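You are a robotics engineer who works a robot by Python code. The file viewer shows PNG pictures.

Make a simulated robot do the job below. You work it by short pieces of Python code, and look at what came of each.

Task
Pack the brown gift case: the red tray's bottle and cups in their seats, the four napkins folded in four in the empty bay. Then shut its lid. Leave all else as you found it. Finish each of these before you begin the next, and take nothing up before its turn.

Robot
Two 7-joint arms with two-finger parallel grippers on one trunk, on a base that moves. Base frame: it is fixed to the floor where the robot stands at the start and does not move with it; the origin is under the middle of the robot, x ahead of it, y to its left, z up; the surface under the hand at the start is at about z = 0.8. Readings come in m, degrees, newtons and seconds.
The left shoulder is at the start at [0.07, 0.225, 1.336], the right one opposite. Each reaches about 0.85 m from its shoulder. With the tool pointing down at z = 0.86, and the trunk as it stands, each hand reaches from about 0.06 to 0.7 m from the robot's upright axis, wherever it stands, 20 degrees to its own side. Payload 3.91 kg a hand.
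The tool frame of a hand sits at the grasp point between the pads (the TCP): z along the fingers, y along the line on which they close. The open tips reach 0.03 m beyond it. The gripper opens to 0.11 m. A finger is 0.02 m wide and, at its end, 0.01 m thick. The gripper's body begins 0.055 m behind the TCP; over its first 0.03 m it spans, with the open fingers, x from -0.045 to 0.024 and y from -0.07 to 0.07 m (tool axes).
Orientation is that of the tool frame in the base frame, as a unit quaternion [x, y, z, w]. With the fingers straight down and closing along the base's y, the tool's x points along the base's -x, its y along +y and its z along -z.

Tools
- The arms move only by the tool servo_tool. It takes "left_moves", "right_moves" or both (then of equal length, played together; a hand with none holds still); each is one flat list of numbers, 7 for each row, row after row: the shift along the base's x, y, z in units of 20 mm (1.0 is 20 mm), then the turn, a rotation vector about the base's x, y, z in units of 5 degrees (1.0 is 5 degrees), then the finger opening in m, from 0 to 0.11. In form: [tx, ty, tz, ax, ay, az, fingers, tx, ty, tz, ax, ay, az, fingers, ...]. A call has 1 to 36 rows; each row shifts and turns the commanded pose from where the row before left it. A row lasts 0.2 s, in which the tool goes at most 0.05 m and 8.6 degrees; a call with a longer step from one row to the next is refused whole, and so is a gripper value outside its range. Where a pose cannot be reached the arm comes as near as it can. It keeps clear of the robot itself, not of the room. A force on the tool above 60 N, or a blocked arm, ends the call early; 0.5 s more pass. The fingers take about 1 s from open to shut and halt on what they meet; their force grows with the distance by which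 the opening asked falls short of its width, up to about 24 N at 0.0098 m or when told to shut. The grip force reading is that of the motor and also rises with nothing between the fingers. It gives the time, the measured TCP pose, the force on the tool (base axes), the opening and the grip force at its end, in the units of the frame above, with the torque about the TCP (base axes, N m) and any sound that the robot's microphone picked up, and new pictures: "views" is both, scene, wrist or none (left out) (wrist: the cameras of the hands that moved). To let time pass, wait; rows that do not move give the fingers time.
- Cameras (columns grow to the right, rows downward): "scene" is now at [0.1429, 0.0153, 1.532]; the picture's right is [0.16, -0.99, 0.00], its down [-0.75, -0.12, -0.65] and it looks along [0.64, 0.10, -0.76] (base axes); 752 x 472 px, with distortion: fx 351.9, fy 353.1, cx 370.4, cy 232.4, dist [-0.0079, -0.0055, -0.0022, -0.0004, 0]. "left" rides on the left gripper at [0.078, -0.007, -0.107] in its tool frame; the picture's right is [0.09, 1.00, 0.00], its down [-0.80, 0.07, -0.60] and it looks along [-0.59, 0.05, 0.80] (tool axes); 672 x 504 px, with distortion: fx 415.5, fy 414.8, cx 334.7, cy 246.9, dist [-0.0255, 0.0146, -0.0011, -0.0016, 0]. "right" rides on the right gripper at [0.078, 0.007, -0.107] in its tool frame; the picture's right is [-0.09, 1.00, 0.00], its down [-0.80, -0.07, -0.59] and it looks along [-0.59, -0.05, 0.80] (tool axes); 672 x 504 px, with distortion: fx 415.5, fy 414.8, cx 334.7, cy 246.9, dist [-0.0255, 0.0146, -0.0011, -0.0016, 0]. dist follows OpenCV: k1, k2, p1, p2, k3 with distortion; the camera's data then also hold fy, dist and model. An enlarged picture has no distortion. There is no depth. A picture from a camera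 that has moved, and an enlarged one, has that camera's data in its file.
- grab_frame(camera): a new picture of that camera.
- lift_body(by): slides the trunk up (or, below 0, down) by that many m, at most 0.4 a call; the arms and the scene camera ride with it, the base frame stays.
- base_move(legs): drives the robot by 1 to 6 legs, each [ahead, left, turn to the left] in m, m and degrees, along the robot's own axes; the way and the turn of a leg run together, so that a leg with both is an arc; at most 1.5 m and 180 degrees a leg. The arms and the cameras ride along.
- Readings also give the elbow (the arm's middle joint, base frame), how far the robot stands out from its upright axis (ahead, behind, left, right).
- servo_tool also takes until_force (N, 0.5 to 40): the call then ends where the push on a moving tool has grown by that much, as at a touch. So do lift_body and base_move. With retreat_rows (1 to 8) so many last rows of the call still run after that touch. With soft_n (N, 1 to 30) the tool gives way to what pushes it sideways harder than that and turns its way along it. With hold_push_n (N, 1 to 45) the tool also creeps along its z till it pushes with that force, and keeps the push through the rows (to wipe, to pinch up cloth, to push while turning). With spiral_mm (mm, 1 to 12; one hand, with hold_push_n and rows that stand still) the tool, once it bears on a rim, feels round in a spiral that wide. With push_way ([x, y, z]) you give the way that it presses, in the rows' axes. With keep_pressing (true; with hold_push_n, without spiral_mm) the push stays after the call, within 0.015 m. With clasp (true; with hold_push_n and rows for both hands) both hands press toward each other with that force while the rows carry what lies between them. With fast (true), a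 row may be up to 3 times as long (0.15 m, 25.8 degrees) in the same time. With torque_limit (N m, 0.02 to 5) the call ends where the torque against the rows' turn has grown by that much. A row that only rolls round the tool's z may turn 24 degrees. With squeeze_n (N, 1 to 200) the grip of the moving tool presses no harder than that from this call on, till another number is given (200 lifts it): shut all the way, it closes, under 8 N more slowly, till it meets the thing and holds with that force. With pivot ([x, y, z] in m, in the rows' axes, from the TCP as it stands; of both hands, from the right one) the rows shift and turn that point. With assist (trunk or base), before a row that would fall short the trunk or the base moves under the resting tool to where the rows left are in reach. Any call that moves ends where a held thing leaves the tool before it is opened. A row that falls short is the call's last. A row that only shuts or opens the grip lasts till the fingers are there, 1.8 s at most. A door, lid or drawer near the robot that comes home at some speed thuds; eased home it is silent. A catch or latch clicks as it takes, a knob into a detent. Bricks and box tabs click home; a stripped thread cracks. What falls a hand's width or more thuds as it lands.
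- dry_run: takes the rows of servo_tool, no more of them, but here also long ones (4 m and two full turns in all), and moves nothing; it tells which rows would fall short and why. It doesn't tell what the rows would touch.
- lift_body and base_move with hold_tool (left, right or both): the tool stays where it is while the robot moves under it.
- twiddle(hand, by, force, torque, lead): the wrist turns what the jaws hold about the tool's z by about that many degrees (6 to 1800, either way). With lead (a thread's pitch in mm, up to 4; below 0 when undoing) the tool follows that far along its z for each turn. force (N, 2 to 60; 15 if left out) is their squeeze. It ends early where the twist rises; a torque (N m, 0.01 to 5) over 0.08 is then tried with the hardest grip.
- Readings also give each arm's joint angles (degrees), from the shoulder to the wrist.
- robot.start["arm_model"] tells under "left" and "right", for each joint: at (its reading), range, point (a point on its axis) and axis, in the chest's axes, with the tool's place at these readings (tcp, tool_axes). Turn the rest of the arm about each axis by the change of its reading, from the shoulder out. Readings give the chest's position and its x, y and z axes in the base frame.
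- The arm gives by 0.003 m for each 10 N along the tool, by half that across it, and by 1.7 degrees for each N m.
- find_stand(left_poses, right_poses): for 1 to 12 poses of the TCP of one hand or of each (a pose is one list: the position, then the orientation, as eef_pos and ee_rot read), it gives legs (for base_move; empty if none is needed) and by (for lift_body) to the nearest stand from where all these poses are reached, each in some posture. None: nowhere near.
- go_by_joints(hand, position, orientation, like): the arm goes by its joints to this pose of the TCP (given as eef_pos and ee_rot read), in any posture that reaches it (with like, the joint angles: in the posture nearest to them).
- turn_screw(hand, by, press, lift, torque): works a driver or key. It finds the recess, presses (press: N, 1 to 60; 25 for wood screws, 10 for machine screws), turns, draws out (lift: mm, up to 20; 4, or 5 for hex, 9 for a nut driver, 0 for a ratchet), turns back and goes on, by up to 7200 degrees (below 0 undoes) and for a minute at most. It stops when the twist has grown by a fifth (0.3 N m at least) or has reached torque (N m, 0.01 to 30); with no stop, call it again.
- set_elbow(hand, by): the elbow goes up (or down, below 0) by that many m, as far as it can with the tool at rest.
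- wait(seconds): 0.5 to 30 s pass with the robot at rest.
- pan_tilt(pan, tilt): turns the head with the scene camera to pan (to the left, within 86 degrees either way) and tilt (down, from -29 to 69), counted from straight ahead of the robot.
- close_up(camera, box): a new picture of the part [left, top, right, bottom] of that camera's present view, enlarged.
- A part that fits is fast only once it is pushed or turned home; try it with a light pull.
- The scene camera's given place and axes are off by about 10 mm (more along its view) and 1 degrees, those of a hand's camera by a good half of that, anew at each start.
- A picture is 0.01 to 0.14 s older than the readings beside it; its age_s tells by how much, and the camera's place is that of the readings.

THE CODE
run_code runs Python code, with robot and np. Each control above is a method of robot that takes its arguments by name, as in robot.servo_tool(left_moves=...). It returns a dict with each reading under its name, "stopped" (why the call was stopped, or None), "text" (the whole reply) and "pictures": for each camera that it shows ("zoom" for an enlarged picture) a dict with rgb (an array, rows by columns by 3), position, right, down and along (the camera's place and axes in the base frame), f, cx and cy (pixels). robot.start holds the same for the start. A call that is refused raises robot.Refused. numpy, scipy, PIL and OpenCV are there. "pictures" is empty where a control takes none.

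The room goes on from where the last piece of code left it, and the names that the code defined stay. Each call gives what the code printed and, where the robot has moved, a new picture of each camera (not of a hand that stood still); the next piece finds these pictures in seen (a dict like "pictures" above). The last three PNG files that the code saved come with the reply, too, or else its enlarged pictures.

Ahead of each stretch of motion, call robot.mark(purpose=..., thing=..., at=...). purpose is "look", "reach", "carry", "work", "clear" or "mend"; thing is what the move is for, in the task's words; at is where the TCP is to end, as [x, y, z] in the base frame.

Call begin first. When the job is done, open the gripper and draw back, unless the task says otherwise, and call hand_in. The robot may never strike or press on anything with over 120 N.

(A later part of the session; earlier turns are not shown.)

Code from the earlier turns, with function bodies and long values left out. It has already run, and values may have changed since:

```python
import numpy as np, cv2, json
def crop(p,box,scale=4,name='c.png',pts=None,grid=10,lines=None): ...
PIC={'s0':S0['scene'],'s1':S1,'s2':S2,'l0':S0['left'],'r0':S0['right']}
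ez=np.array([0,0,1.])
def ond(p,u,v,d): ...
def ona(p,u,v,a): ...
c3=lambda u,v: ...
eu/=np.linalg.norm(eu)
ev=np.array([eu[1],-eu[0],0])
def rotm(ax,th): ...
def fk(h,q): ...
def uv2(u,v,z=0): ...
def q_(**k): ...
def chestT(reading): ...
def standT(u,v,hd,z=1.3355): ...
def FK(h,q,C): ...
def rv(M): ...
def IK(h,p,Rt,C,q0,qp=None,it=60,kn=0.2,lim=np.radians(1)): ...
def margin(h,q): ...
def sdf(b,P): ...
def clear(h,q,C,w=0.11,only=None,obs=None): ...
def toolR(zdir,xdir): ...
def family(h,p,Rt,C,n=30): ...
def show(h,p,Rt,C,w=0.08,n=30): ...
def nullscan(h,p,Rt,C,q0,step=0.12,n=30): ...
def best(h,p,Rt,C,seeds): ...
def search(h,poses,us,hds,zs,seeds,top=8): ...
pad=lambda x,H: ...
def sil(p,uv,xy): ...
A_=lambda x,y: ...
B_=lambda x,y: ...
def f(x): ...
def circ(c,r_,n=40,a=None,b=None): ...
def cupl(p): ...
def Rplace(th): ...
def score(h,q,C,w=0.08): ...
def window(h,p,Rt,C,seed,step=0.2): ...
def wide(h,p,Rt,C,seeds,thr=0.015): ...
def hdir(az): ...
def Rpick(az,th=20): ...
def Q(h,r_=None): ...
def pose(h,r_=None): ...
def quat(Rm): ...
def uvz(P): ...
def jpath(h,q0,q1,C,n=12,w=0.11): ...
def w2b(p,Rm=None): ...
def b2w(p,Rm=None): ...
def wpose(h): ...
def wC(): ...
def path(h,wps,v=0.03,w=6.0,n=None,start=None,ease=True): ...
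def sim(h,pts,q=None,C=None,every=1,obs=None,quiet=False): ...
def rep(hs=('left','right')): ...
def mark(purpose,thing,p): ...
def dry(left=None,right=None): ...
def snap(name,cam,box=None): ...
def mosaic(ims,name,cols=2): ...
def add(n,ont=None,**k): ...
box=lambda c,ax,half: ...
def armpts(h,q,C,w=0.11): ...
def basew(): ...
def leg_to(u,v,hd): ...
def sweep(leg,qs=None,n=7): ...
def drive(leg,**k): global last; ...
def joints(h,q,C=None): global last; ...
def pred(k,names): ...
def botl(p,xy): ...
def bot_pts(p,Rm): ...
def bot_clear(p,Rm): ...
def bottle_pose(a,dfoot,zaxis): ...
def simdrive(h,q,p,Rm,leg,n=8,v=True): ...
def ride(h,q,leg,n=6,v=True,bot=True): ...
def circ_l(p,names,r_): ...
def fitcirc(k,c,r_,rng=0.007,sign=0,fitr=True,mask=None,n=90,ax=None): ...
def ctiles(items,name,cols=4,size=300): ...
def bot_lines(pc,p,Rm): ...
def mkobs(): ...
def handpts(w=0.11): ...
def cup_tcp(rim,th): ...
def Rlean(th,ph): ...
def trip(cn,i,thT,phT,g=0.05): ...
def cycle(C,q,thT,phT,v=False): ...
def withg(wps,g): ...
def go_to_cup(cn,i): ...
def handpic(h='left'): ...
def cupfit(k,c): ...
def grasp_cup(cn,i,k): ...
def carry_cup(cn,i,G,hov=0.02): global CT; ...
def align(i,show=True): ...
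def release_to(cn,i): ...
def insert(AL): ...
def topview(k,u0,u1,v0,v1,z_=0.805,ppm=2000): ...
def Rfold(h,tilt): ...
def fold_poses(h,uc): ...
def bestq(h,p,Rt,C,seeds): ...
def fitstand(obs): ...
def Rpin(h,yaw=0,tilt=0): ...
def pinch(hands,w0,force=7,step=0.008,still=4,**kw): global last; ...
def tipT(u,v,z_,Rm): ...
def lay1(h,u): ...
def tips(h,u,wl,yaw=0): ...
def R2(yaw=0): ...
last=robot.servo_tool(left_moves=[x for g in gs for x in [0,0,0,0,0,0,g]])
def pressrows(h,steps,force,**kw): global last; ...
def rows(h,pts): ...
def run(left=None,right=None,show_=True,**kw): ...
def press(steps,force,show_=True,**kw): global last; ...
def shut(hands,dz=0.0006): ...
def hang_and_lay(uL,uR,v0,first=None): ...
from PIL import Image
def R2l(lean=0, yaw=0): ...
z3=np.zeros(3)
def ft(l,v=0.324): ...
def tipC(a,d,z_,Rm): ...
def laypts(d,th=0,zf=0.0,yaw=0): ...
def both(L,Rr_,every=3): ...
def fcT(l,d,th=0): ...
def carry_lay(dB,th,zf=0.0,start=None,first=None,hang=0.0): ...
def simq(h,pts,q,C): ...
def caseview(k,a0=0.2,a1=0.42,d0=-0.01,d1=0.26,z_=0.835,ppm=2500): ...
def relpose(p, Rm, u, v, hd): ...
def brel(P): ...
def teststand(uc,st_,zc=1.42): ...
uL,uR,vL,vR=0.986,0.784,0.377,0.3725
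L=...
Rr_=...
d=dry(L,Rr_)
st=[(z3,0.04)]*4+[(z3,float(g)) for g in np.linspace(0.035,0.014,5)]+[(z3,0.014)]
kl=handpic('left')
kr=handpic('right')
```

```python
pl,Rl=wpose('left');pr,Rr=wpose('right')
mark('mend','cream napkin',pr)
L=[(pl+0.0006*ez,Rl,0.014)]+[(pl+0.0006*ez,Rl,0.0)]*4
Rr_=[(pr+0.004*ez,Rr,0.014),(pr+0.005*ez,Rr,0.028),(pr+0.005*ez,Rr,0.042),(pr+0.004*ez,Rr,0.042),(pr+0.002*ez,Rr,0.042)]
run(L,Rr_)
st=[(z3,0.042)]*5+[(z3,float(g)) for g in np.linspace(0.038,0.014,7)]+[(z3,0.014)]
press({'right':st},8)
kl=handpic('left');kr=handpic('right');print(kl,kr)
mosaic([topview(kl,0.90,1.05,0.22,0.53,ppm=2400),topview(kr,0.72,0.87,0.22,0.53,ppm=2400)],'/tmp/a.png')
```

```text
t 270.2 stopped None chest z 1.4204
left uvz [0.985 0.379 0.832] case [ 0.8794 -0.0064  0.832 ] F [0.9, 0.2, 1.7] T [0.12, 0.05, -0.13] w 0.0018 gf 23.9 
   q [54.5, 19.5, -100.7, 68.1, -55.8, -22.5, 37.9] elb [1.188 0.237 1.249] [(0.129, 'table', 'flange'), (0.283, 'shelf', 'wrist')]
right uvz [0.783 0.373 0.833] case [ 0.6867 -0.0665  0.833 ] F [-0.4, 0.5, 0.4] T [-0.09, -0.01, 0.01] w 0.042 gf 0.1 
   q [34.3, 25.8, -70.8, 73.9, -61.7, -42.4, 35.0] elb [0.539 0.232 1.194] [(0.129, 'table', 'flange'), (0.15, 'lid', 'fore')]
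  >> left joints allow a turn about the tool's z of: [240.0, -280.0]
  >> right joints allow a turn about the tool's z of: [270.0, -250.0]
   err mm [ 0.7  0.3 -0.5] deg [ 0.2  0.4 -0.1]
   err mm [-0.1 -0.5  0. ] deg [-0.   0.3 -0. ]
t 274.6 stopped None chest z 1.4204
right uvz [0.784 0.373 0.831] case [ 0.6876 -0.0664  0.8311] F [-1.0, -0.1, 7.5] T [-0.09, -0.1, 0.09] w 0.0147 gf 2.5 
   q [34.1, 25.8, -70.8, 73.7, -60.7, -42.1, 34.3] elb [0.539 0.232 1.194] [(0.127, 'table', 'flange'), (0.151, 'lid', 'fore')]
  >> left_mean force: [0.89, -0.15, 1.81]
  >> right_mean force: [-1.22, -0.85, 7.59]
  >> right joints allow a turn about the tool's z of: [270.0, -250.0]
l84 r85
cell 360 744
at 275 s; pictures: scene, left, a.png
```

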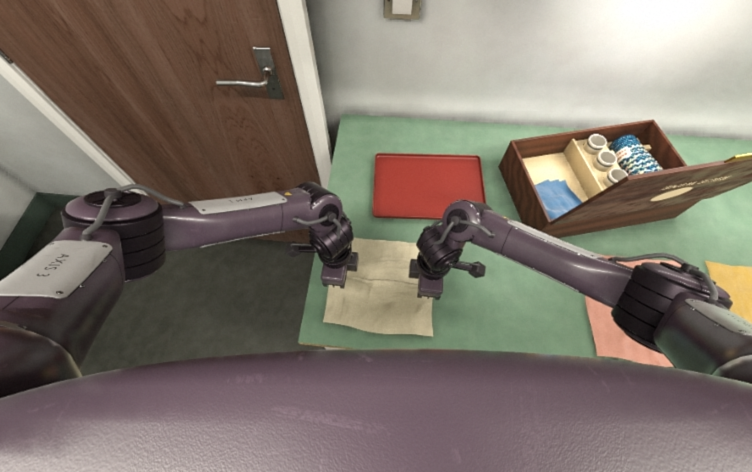

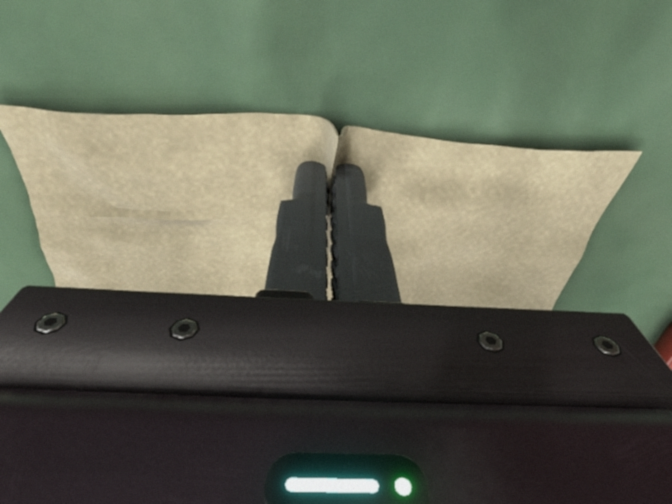

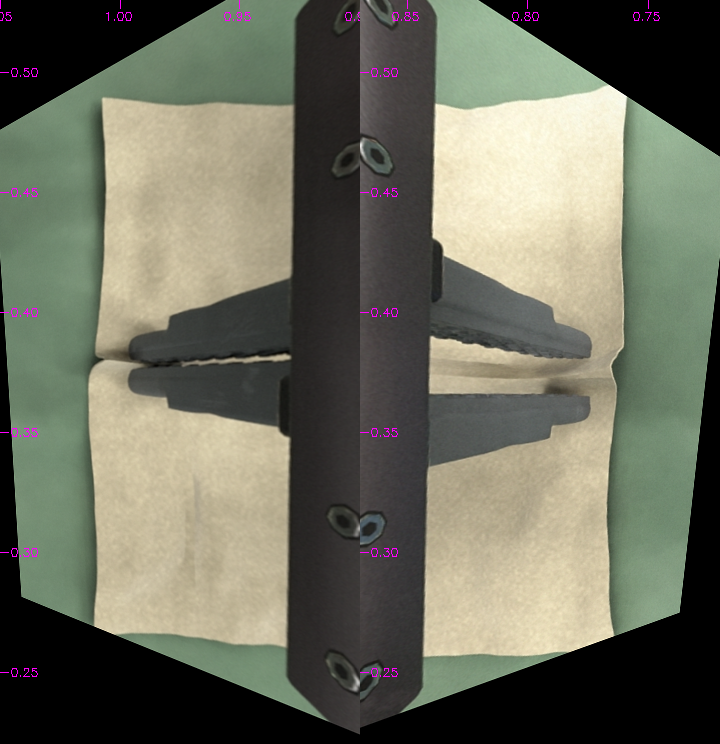

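```python
mark('work','cream napkin',wpose('right')[0])
shut(['right'])
kr=handpic('right');print(kr)
crop(PIC[kr],(240,80,440,300),4,'/tmp/a.png');
```

```text
t 275.7 stopped None chest z 1.4204
right uvz [0.784 0.373 0.831] case [ 0.6875 -0.0666  0.8312] F [-0.2, -1.2, 3.2] T [0.13, 0.06, -0.09] w 0.0018 gf 24.3 
   q [34.1, 25.8, -70.7, 73.7, -61.0, -42.0, 34.4] elb [0.539 0.232 1.194] [(0.127, 'table', 'flange'), (0.15, 'lid', 'fore')]
  >> right joints allow a turn about the tool's z of: [270.0, -250.0]
   err mm [-0.2  0.  -0.5] deg [0.1 0.2 0. ]
r86
at 276 s; pictures: scene, right, a.png
```

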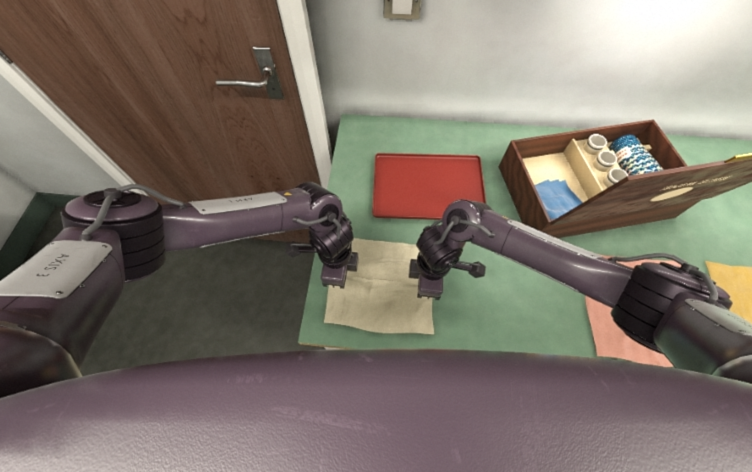

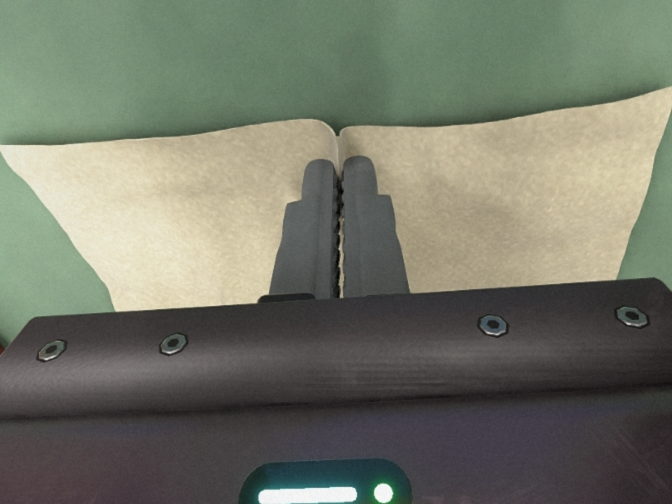

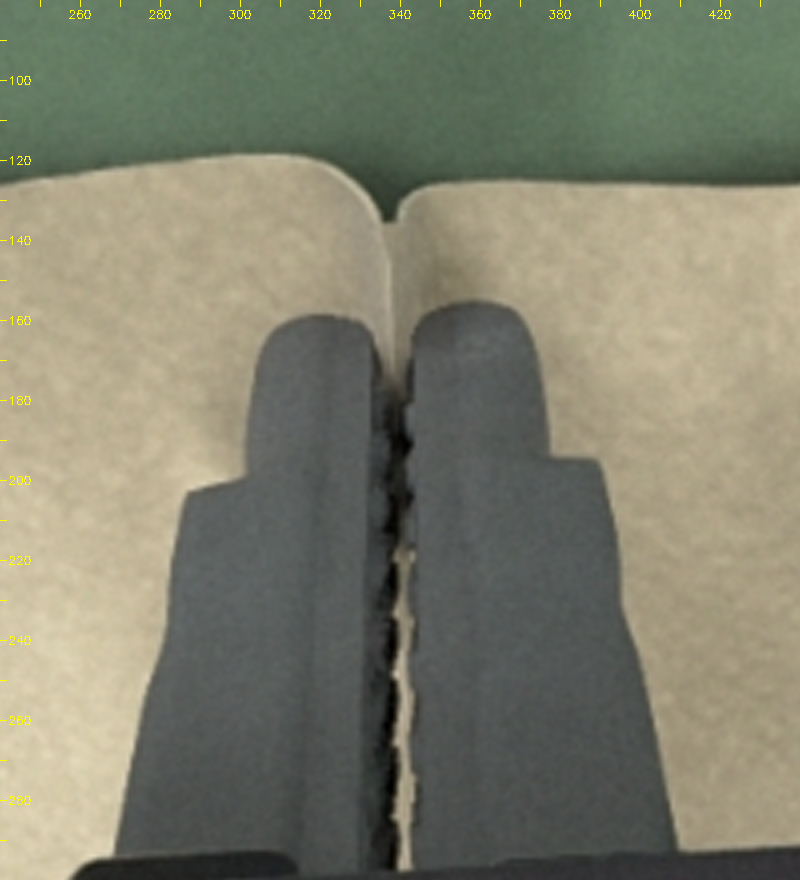

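```python
mark('work','cream napkin',tips('left',0.986,[(0.275,0.819,25)])[0][0])
hang_and_lay(0.986,0.7835,0.376)
kl=handpic('left');kr=handpic('right');snap('z1','scene',[300,220,460,355]);print(kl,kr)
mosaic([topview(kl,0.90,1.05,0.22,0.45,ppm=2400),topview(kr,0.72,0.87,0.22,0.45,ppm=2400),topview('z1',0.73,1.04,0.22,0.45,ppm=2400)],'/tmp/a.png',cols=2)
```

```text
(0.025, 'table', 'hand') (0.024, 'table', 'hand') every row is in reach
every row is in reach
t 283.7 stopped None chest z 1.4196
left uvz [0.986 0.262 0.847] case [ 0.912  -0.1178  0.8465] F [-2.0, -1.7, -1.3] T [0.21, -0.33, 0.11] w 0.0018 gf 23.9 
   q [54.5, 33.1, -127.4, 103.1, -8.4, -57.8, 32.7] elb [1.254 0.201 1.259] [(0.13, 'table', 'flange'), (0.402, 'shelf', 'upper')]
right uvz [0.783 0.262 0.847] case [ 0.7165 -0.1733  0.847 ] F [0.3, 1.2, 0.2] T [-0.15, 0.08, 0.04] w 0.0018 gf 24.1 
   q [40.7, 36.2, -114.2, 103.5, -4.4, -66.7, 28.3] elb [0.49  0.234 1.223] [(0.131, 'table', 'flange'), (0.185, 'lid', 'upper')]
  >> left joints allow a turn about the tool's z of: [240.0, -270.0]
  >> right joints allow a turn about the tool's z of: [270.0, -270.0]
   err mm [0.3 0.3 0.3] deg [-0.1 -0.1 -0. ]
   err mm [-0.4 -0.1  0.8] deg [-0.1  0.2  0.4]
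l87 r88
cell 744 552
at 284 s; pictures: scene, right, left, a.png
```

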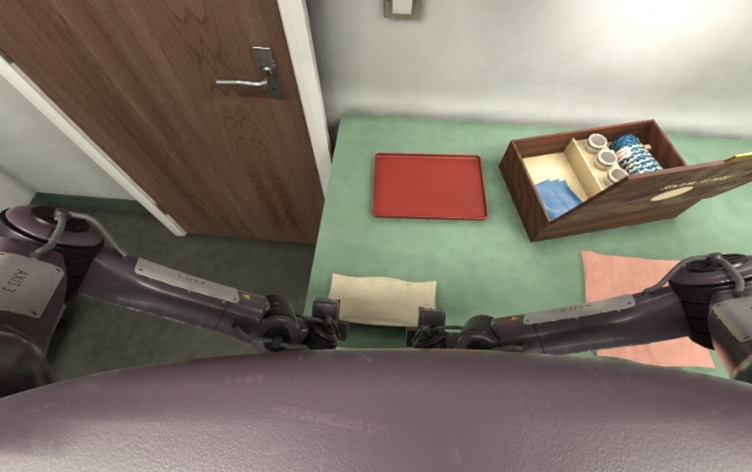

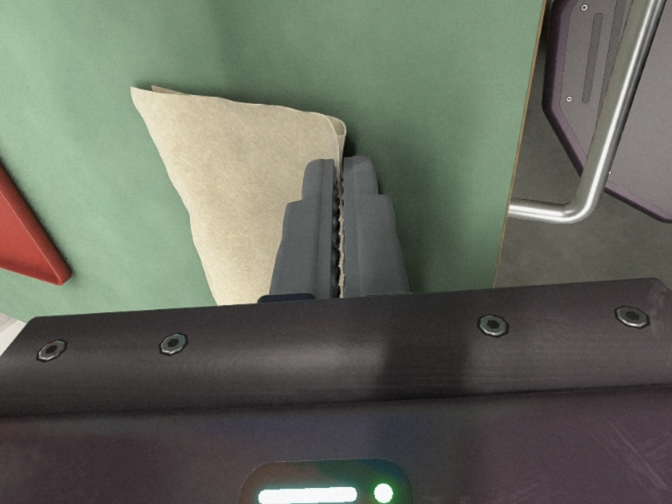

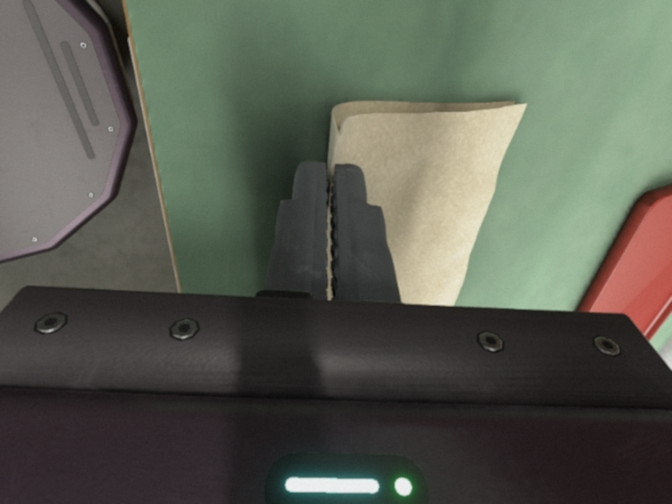

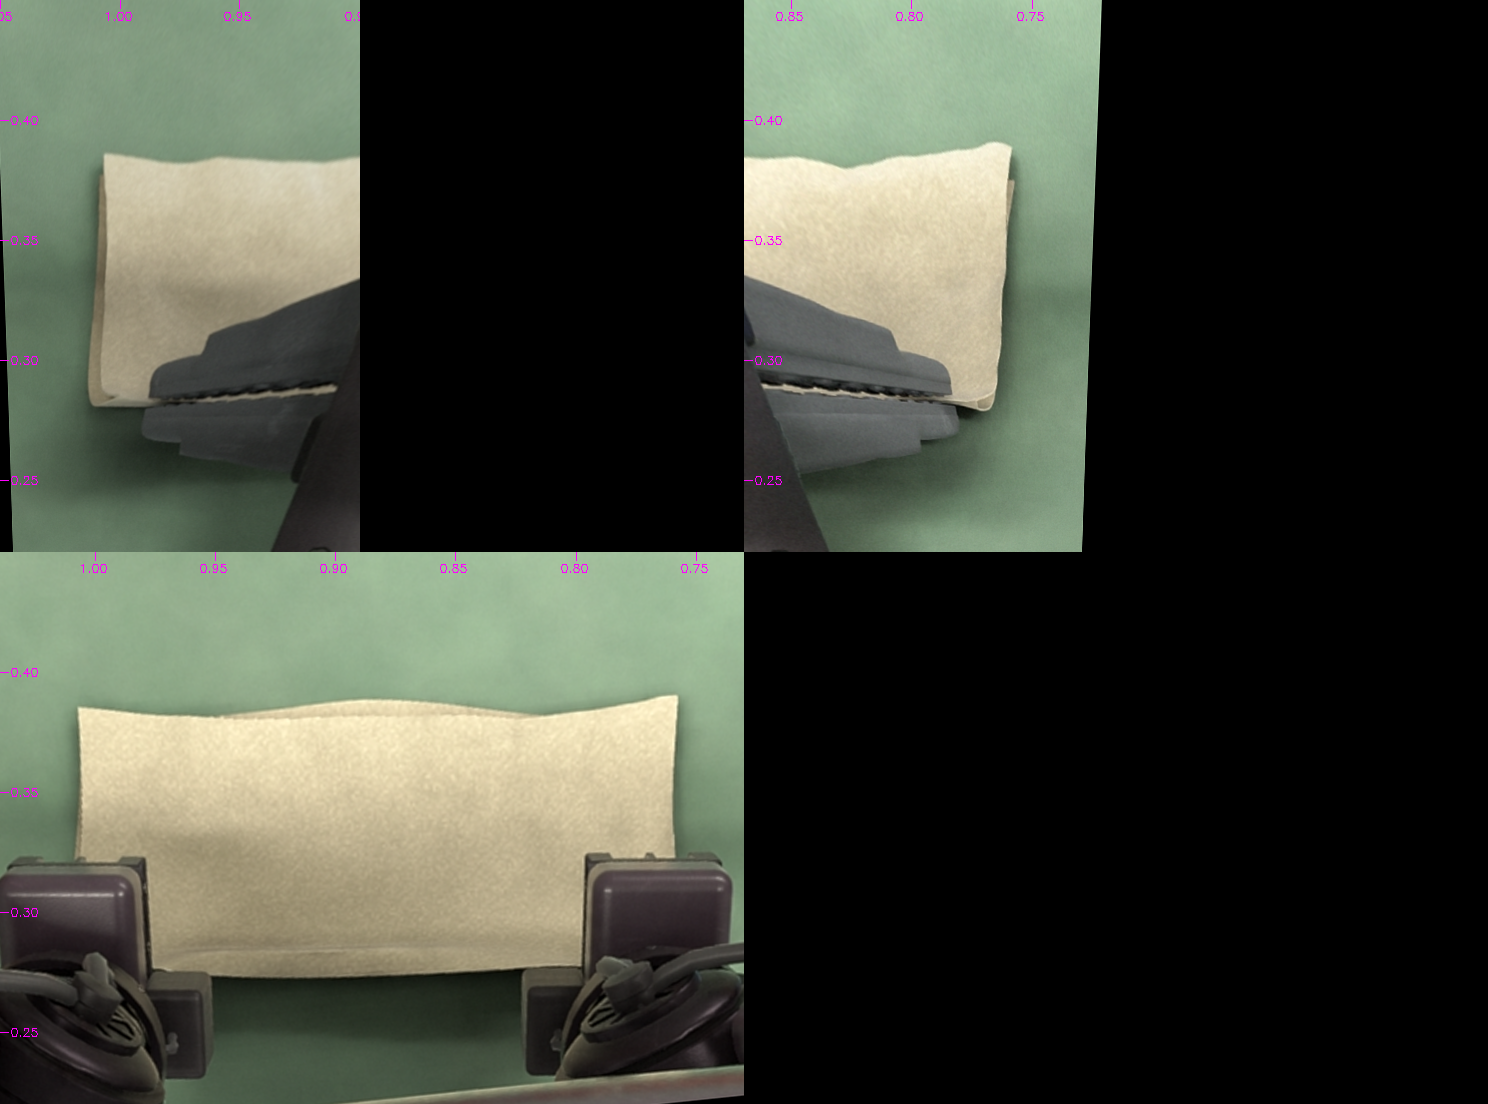

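```python
def to_end(uE,vm,name,go=True):
    pl,Rl=wpose('left');pr,Rr=wpose('right');ur=pr@eu;ul=pl@eu;Rg=R2l(1.5);ut=uE-0.009
    Rr_=[(pr,Rr,0.026)]+path('right',[(pr-0.02*ev+0.035*ez,Rr,0.026),(uv2(ur+0.1,0.28,0.905),R2l(-8,-45),0.036),(uv2(ut-0.004,vm,0.872),R2l(0),0.046),(tipT(ut,vm,0.815,Rg),Rg,0.046)],start=(pr,Rr,0.026),n=20)
    L=[(pl,Rl,0.026)]+path('left',[(pl-0.02*ev+0.035*ez,Rl,0.026),(uv2(ul+0.125,0.275,0.915),R2l(5,45),0.035),(uv2(ul+0.22,0.32,0.92),R2l(10),0.044)],start=(pl,Rl,0.026),n=18)
    g=both(L,Rr_,0);d=dry(L,Rr_);a=simq('left',L[2:],Q('left'),wC());b=simq('right',Rr_[2:],Q('right'),wC());print(g,d,a[1:],b[1:])
    if not go: return
    assert d.startswith('every') and g>0.04 and min(a[2][0],b[2][0])>0.02
    mark('reach',name,Rr_[-1][0]);run(L,Rr_)
to_end(1.009,0.322,'cream napkin')
kl=handpic('left');kr=handpic('right');snap('z1','scene',[300,220,460,355]);print(kl,kr)
mosaic([topview(kr,0.88,1.06,0.22,0.42,ppm=3000),topview('z1',0.73,1.04,0.22,0.42,ppm=3000)],'/tmp/a.png',cols=2)
```

```text
Traceback (most recent call last):
  File "code147", line 9, in <module>
    to_end(1.009,0.322,'cream napkin')
    ~~~~~~^^^^^^^^^^^^^^^^^^^^^^^^^^^^
  File "code147", line 5, in to_end
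    g=both(L,Rr_,0);d=dry(L,Rr_);a=simq('left',L[2:],Q('left'),wC());b=simq('right',Rr_[2:],Q('right'),wC());print(g,d,a[1:],b[1:])
                      ~~~^^^^^^^
  File "code29", line 63, in dry
    return robot.dry_run(**a)['text']
           ~~~~~~~~~~~~~^^^^^
Refused: give rows for one hand, or as many for the one as for the other
at 284 s; pictures: none, as the robot has not moved
```

```python
_dry0=dry
def dry(left=None,right=None):
    if left and right:
        n=max(len(left),len(right));left=left+[left[-1]]*(n-len(left));right=right+[right[-1]]*(n-len(right))
    return _dry0(left,right)
to_end(1.009,0.322,'cream napkin')
kl=handpic('left');kr=handpic('right');snap('z1','scene',[300,220,460,355]);print(kl,kr)
mosaic([topview(kr,0.88,1.06,0.22,0.42,ppm=3000),topview('z1',0.73,1.04,0.22,0.42,ppm=3000)],'/tmp/a.png',cols=2)
```

```text
0.10598151863645325 every row is in reach (np.float64(0.0), (0.165, 'table', 'flange'), (0.041, 'table', 'hand'), array([  56,   37, -143,   96,  -38,  -62,  -57]), array([  91,   56, -127,  116,  -10,    4,   33])) (np.float64(0.0), (0.139, 'table', 'flange'), (0.01, 'table', 'hand'), array([  30,  -13, -114,   42,  -71,  -71,  -37]), array([ 47,  40, -77, 113,  -5, -36,  28]))
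t 289.5 stopped None chest z 1.421
left uvz [1.206 0.32  0.919] case [ 1.1082 -0.0034  0.9194] F [-0.8, -0.4, -0.6] T [0.04, -0.05, -0.11] w 0.0437 gf 0.2 
   q [77.0, 62.3, -121.8, 96.1, -43.1, -1.3, -64.6] elb [1.355 0.135 1.376] [(0.268, 'table', 'flange'), (0.336, 'shelf', 'wrist')]
right uvz [1.001 0.321 0.845] case [ 0.9102 -0.0571  0.8448] F [0.4, 0.5, 1.3] T [-0.13, 0.13, 0.06] w 0.0458 gf 0.1 
   q [46.3, -12.4, -91.9, 44.9, -62.9, -35.1, -34.0] elb [0.74  0.258 1.221] [(0.141, 'table', 'flange'), (0.264, 'lid', 'upper')]
  >> left joints allow a turn about the tool's z of: [110.0, -250.0]
  >> right joints allow a turn about the tool's z of: [90.0, -80.0]
   err mm [-0.4  0.  -0.6] deg [ 0.1  0.2 -0. ]
   err mm [-0.4  0.4 -0.2] deg [ 0.1  0.  -0.5]
l89 r90
cell 930 600
at 290 s; pictures: scene, right, left, a.png
```

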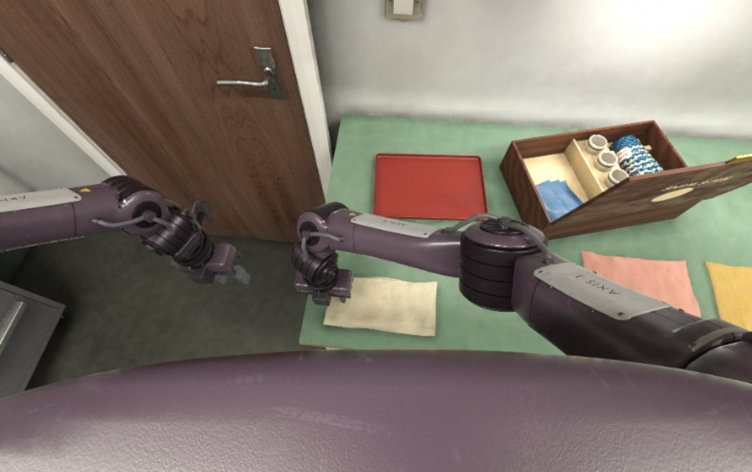

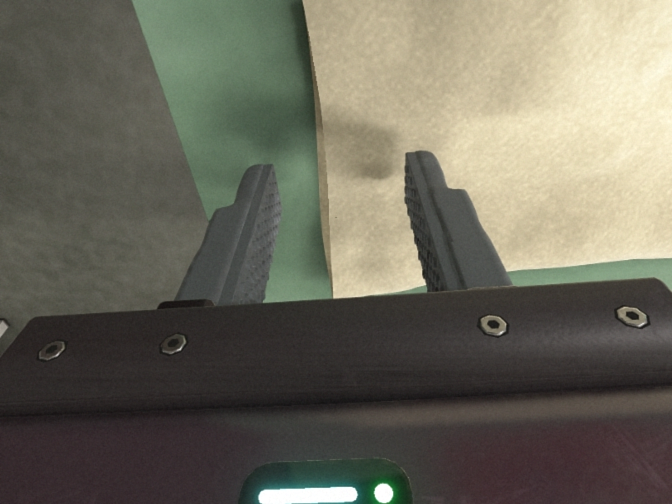

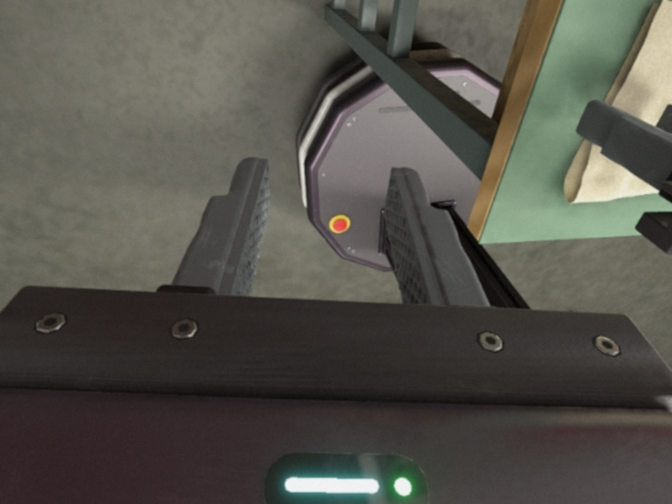

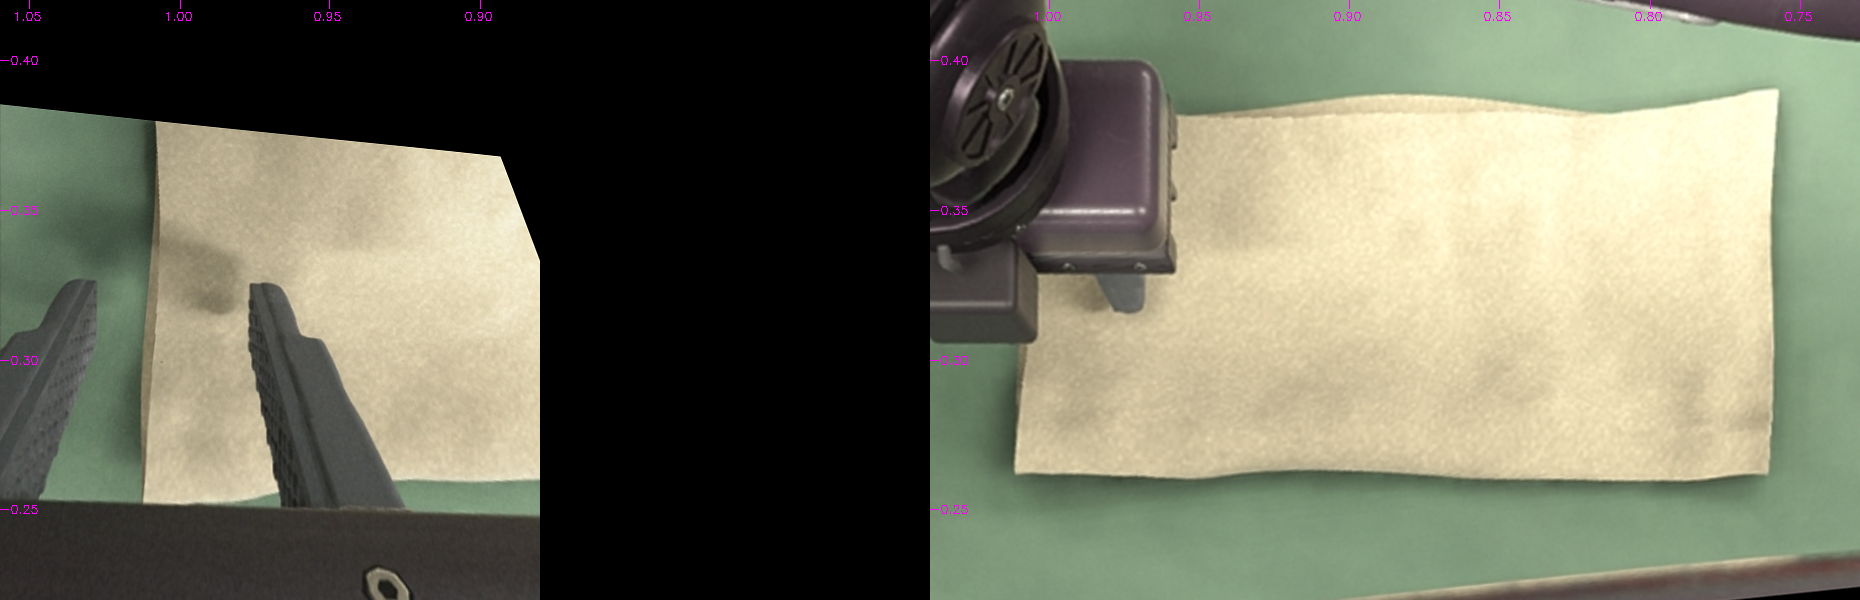

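```python
def edge_pinch(h,u_in,w0,vm,name,force=7,zt=0.8045,n=3):
    Rg=R2l(1.5);P=path(h,[(tipT(u_in+w0/2,vm,zt,Rg),Rg,w0)],n=n)
    run(**{h:P},show_=False)
    mark('work',name,uv2(u_in+0.007,vm,0.832))
    k=int(round((w0-0.014)/0.005));gs=np.linspace(w0,0.014,k+1)[1:]
    press({h:[(z3,w0)]*4+[(-(w0-0.014)/2/k*eu,float(g)) for g in gs]+[(z3,0.014)]},force)
edge_pinch('right',0.975,0.046,0.322,'cream napkin')
k1=handpic('right');k3=handpic('left');print(k1,k3)
Image.fromarray(np.hstack([crop(PIC[k1],(200,0,480,300),3,None),crop(PIC[k3],(500,0,672,300),3,None)])).save('/tmp/a.png')
```

```text
t 292.8 stopped None chest z 1.421
right uvz [0.985 0.323 0.831] case [ 0.894  -0.0604  0.831 ] F [-0.7, 0.3, 8.3] T [-0.17, -0.15, -0.09] w 0.0136 gf 0.0 
   q [45.6, -9.7, -93.3, 46.4, -60.7, -34.5, -35.6] elb [0.727 0.259 1.216] [(0.127, 'table', 'flange'), (0.252, 'lid', 'upper')]
  >> right joints allow a turn about the tool's z of: [130.0, -120.0]
r91 l92
at 293 s; pictures: scene, right, a.png
```

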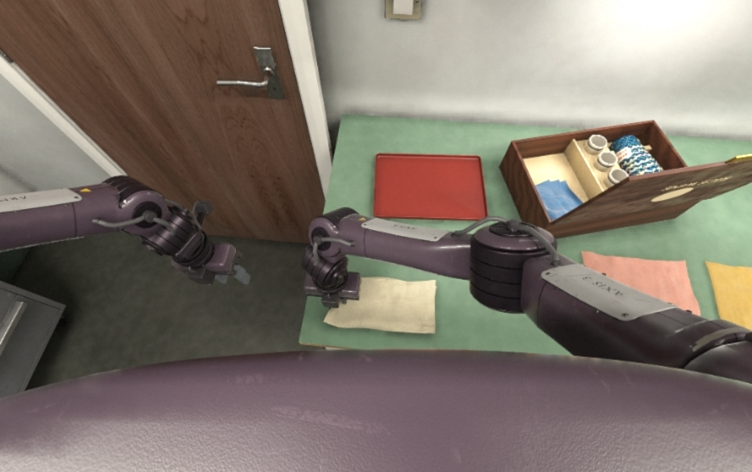

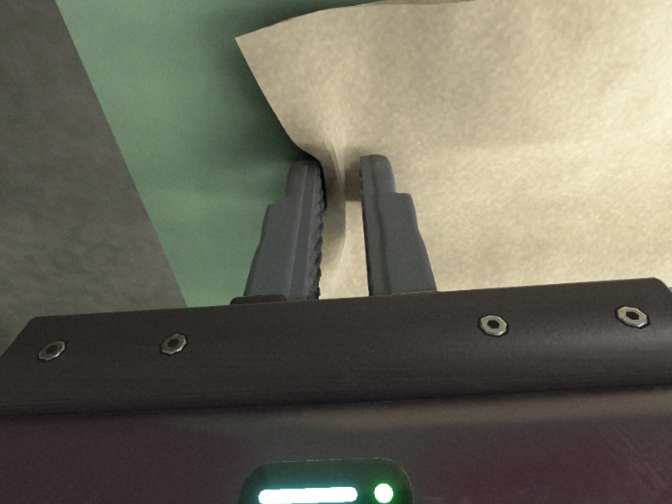

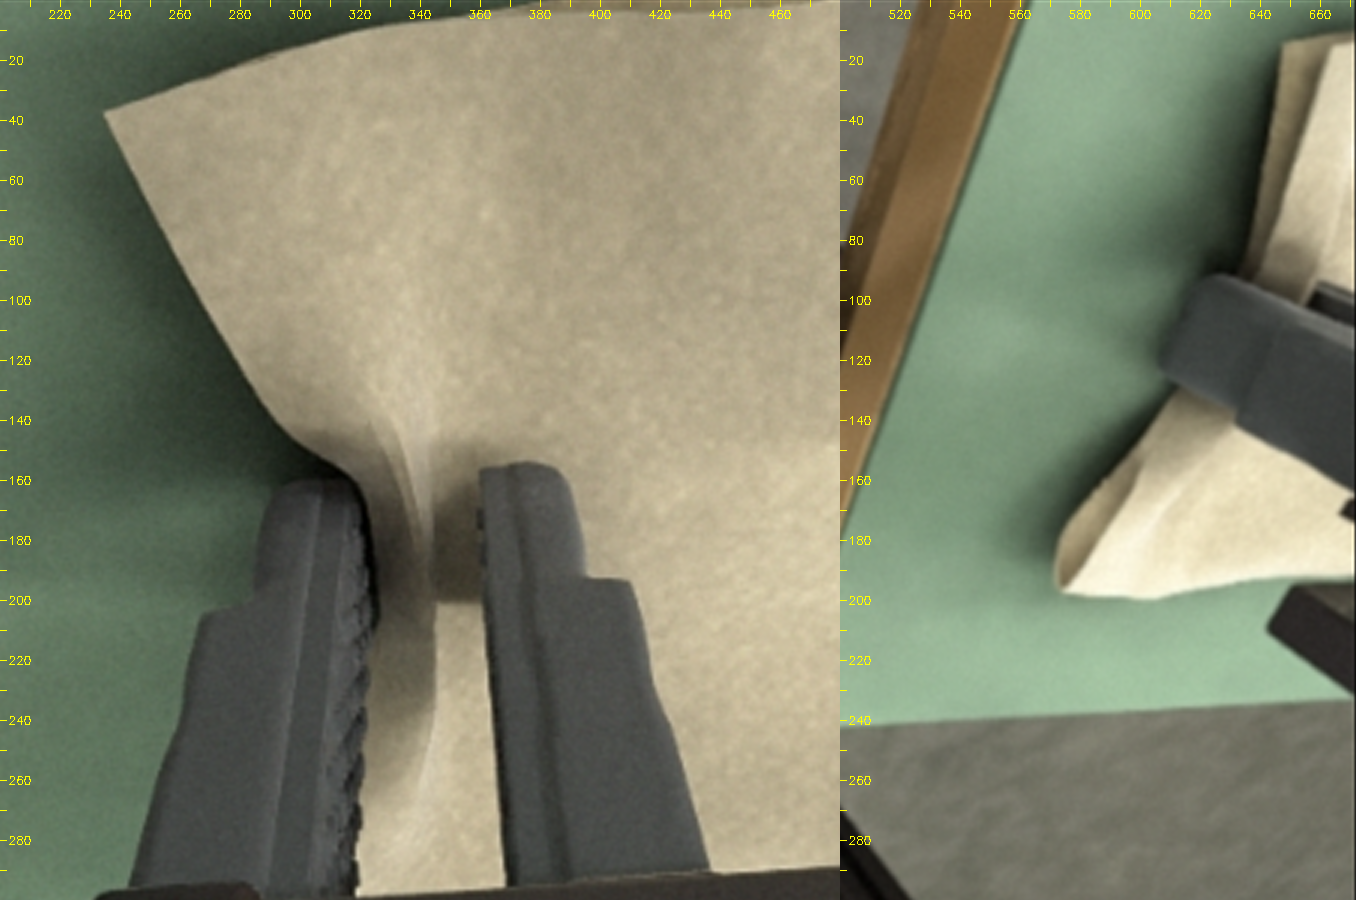

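```python
shut(['right'])
def flip(uRend,vm,name,extra=0.030,go=True):
    p,Rm=wpose('right');u0=(p+0.03*Rm[:,2])@eu;u1=uRend+extra;D=u0-u1;v0=p@ev
    sh=[(0.03,0.826,-3),(0.19,0.863,-14),(0.40,0.879,-25),(0.62,0.877,-36),(0.84,0.856,-46),(1.0,0.827,-50)]
    P=path('right',[ft([(u0-s*D,z_,le)],v=v0+(vm-v0)*s)[0] for s,z_,le in sh],n=17)
    r_=simq('right',P[1:],Q('right'),wC());d=dry(None,P);print(round(u0,3),r_[1:],d)
    if not go: return
    assert r_[2][0]>0.02 and r_[3][0]>0.005 and d.startswith('every')
    mark('work',name,P[-1][0]);run(None,P)
snap('z1','scene',[300,220,460,355]);im0=topview('z1',0.73,1.04,0.22,0.42,ppm=3000)
if last['right_width']>0.0026:
    flip(0.759,0.324,'cream napkin')
snap('z1','scene',[300,220,460,355])
mosaic([im0,topview('z1',0.73,1.04,0.22,0.42,z_=0.812,ppm=3000)],'/tmp/a.png',cols=1)
```

```text
t 294.1 stopped None chest z 1.4209
right uvz [0.982 0.323 0.831] case [ 0.8919 -0.0609  0.8314] F [-0.4, 0.5, 0.5] T [-0.14, 0.04, -0.07] w 0.0035 gf 24.0 
   q [45.6, -9.6, -93.1, 46.5, -61.3, -34.6, -35.4] elb [0.727 0.259 1.216] [(0.127, 'table', 'flange'), (0.252, 'lid', 'upper')]
  >> right joints allow a turn about the tool's z of: [140.0, -120.0]
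   err mm [-0.7 -2.  -0.2] deg [-0.2  0.3 -0. ]
0.982 (np.float64(0.0), (0.091, 'table', 'flange'), (0.017, 'table', 'hand'), array([ 32,  -3, -92,  58, -62, -34, -67]), array([ 47,  50, -88,  97, -18,  20, -32])) every row is in reach
t 298.3 stopped None chest z 1.421
right uvz [0.765 0.324 0.846] case [ 0.6828 -0.1187  0.8459] F [0.2, 1.3, -0.5] T [-0.01, -0.05, -0.2] w 0.0035 gf 24.2 
   q [30.9, 50.0, -88.2, 82.3, -17.8, 19.1, -67.9] elb [0.43  0.189 1.243] [(0.091, 'table', 'flange'), (0.135, 'lid', 'wrist')]
  >> right joints allow a turn about the tool's z of: [290.0, -130.0]
   err mm [-0.5 -0.4 -0.4] deg [ 0. -0. -0.]
cell 930 600
at 298 s; pictures: scene, right, a.png
```

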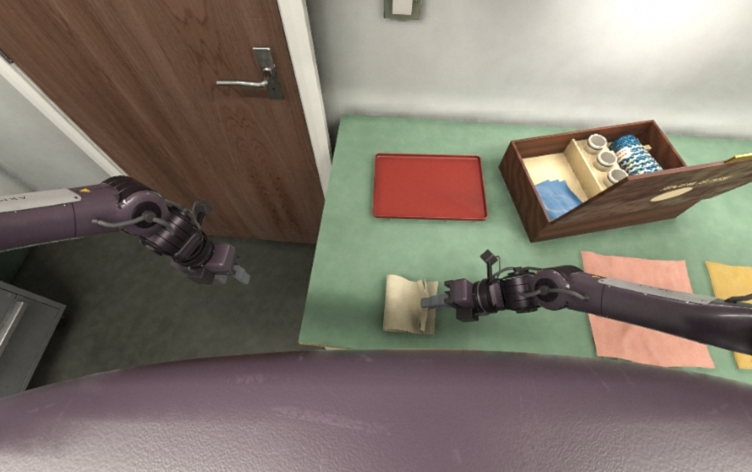

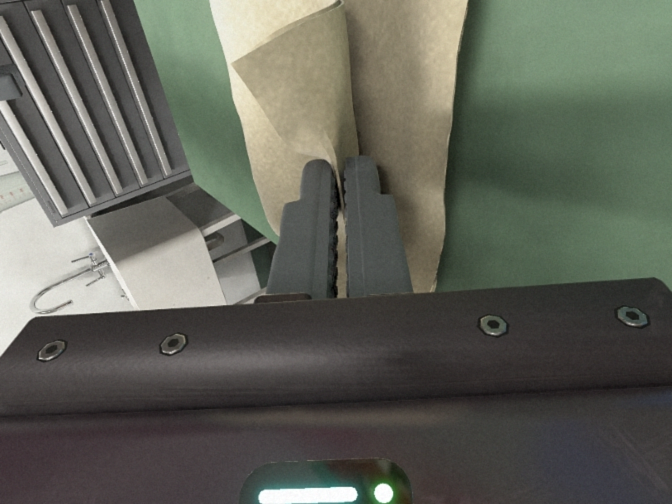

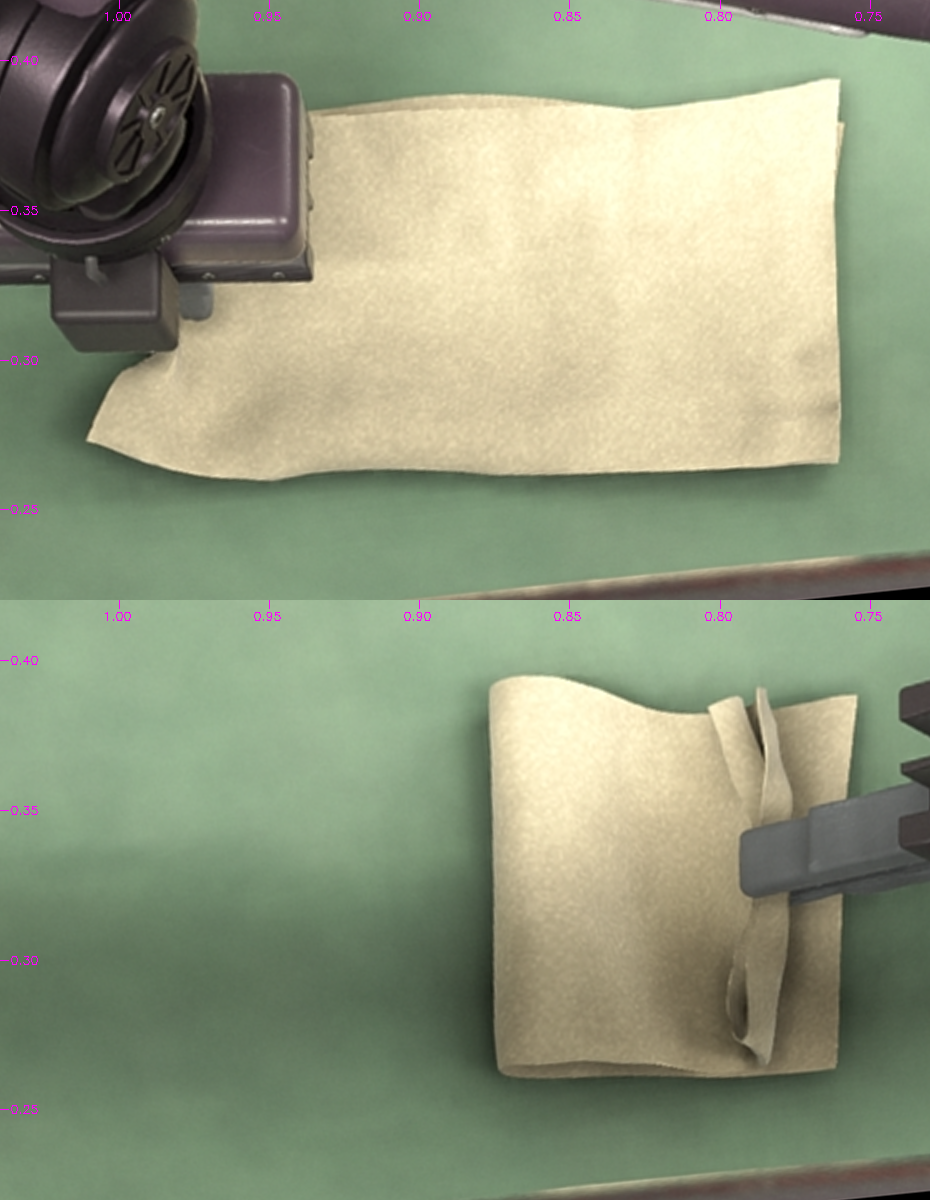

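```python
def take_fold(uF,vm,name,inset=0.03):
    Rg=R2l(1.5);ut=uF-inset+0.022
    L=path('left',[(uv2(ut+0.10,vm,0.905),R2l(6),0.044),(tipT(ut+0.003,vm,0.846,Rg),Rg,0.044),(tipT(ut,vm,0.8065,Rg),Rg,0.044)],v=0.035)
    g=both(L+[(tipT(ut-0.018,vm,0.803,Rg),Rg,0.005)],None,0);d=dry(L);r_=simq('left',L,Q('left'),wC());print(g,d,r_[1:])
    assert g>0.018 and d.startswith('every') and r_[2][0]>0.02
    mark('reach',name,L[-1][0]);run(L,None,show_=False)
    mark('work',name,uv2(ut-0.015,vm,0.833))
    press({'left':[(z3,0.044)]*3+[(-0.0025*eu,float(g)) for g in np.linspace(0.039,0.014,6)]+[(z3,0.014)]},6,show_=False)
    shut(['left'])
take_fold(0.875,0.325,'cream napkin')
kl=handpic('left');kr=handpic('right');print(kl,kr)
```

```text
0.03591550748416188 every row is in reach (np.float64(0.0), (0.131, 'table', 'flange'), (0.002, 'table', 'hand'), array([  60,    3, -121,   69,  -57,  -19,  -63]), array([  77,   60, -113,  100,  -43,   -2,  -25]))
t 305.5 stopped None chest z 1.4212
left uvz [0.853 0.325 0.834] case [ 0.7666 -0.0936  0.8336] F [1.5, 1.0, 1.9] T [0.06, 0.14, -0.03] w 0.0101 gf 22.6 
   q [58.0, 1.1, -114.5, 67.4, -53.4, -20.1, -29.6] elb [1.096 0.264 1.255] [(0.13, 'table', 'flange'), (0.302, 'shelf', 'upper')]
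  >> left joints allow a turn about the tool's z of: [170.0, -340.0]
   err mm [-1.4 -1.3  0.3] deg [-0.3  0.2 -0.1]
l93 r94
at 306 s; pictures: scene, left
```

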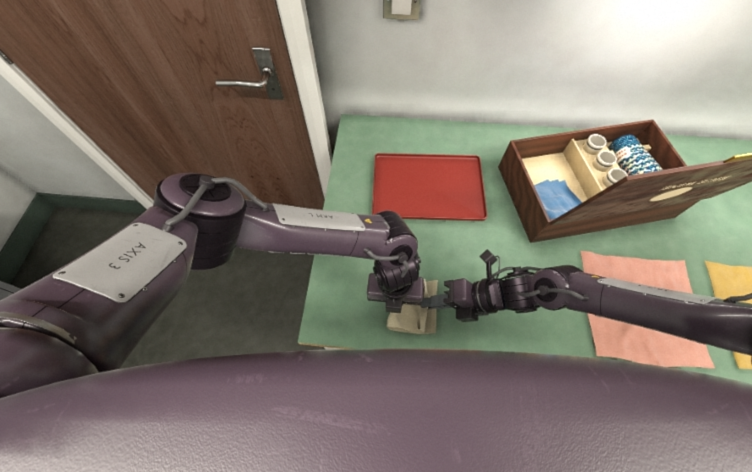

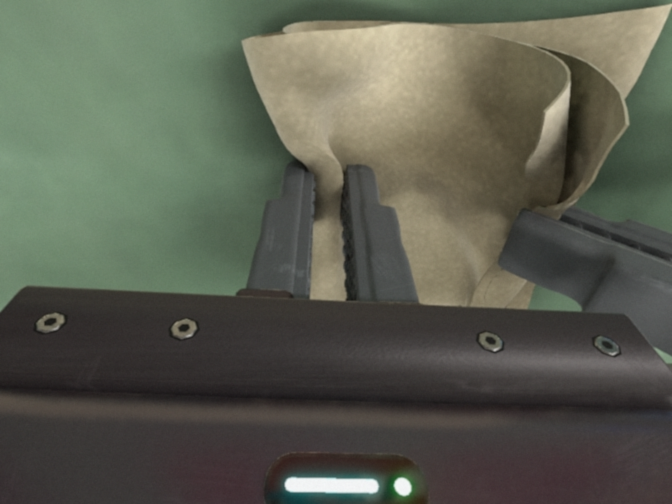

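```python
snap('z2','left',[220,10,440,300]);snap('z3','right',[100,0,460,300]);snap('z1','scene',[370,262,460,345])
mosaic([PIC['z2'],PIC['z3'],PIC['z1']],'/tmp/a.png')
```

```text
cell 752 506
at 306 s; pictures: a.png
```

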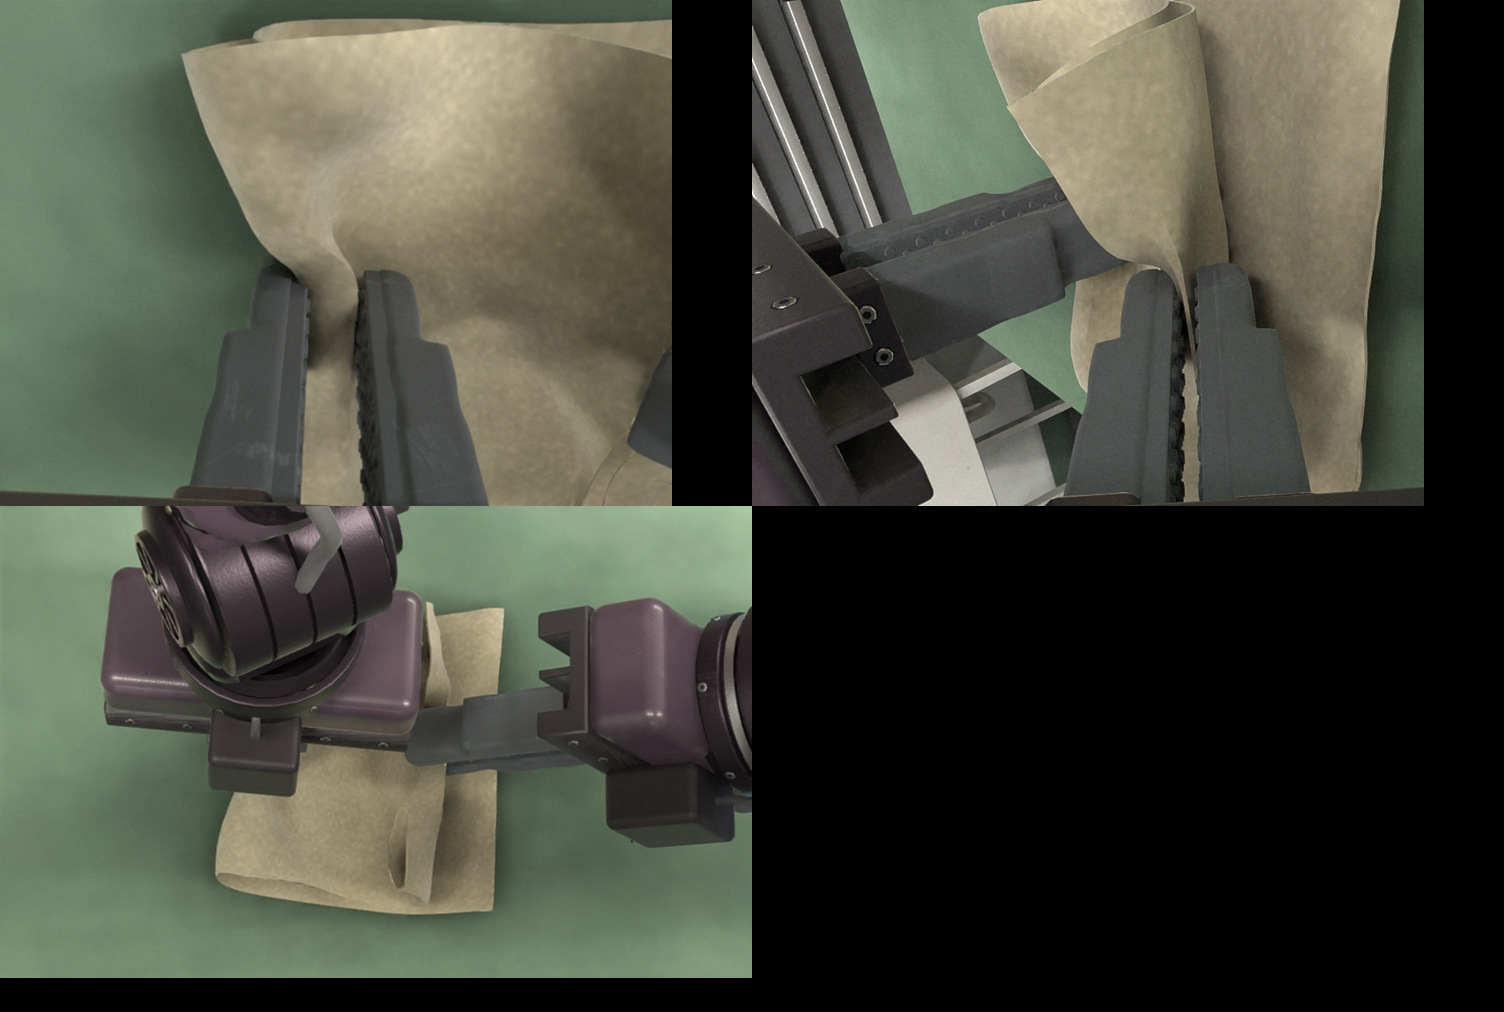

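```python
pr,Rr=wpose('right');upn=Rr[:,1]*np.sign(Rr[2,1])
Rr_=[(pr+0.002*upn,Rr,0.014),(pr+0.002*upn,Rr,0.014)]
Rr_+=path('right',[(pr-0.02*eu-0.003*ez,Rr,0.014),(pr-0.05*eu+0.0*ez,Rr,0.014),(pr-0.07*eu+0.02*ez,Rr,0.014)],start=Rr_[-1],v=0.015)
print(simq('right',Rr_,Q('right'),wC())[1:]);d=dry(None,Rr_);print(d);assert d.startswith('every')
mark('clear','cream napkin',Rr_[-1][0]);run(None,Rr_)
kl=handpic('left');snap('z3','right',[100,0,460,300]);snap('z1','scene',[370,262,460,345])
mosaic([PIC[kl],PIC['z3'],PIC['z1']],'/tmp/a.png')
```

```text
(np.float64(0.0), (0.087, 'table', 'flange'), (0.008, 'table', 'hand'), array([ 31,  49, -89,  80, -20,  19, -70]), array([ 32,  59, -88,  84, -18,  26, -68]))
every row is in reach
t 308.6 stopped None chest z 1.4212
right uvz [0.696 0.324 0.866] case [ 0.6159 -0.1372  0.8658] F [-1.6, 0.9, -0.9] T [0.24, -0.33, -0.18] w 0.0143 gf 0.2 
   q [31.3, 59.4, -87.8, 85.2, -19.3, 25.4, -69.6] elb [0.398 0.174 1.276] [(0.111, 'table', 'flange'), (0.119, 'lid', 'wrist')]
  >> right joints allow a turn about the tool's z of: [280.0, -130.0]
   err mm [0.1 1.2 0.4] deg [-0. -0. -0.]
cell 752 506
at 309 s; pictures: scene, right, a.png
```

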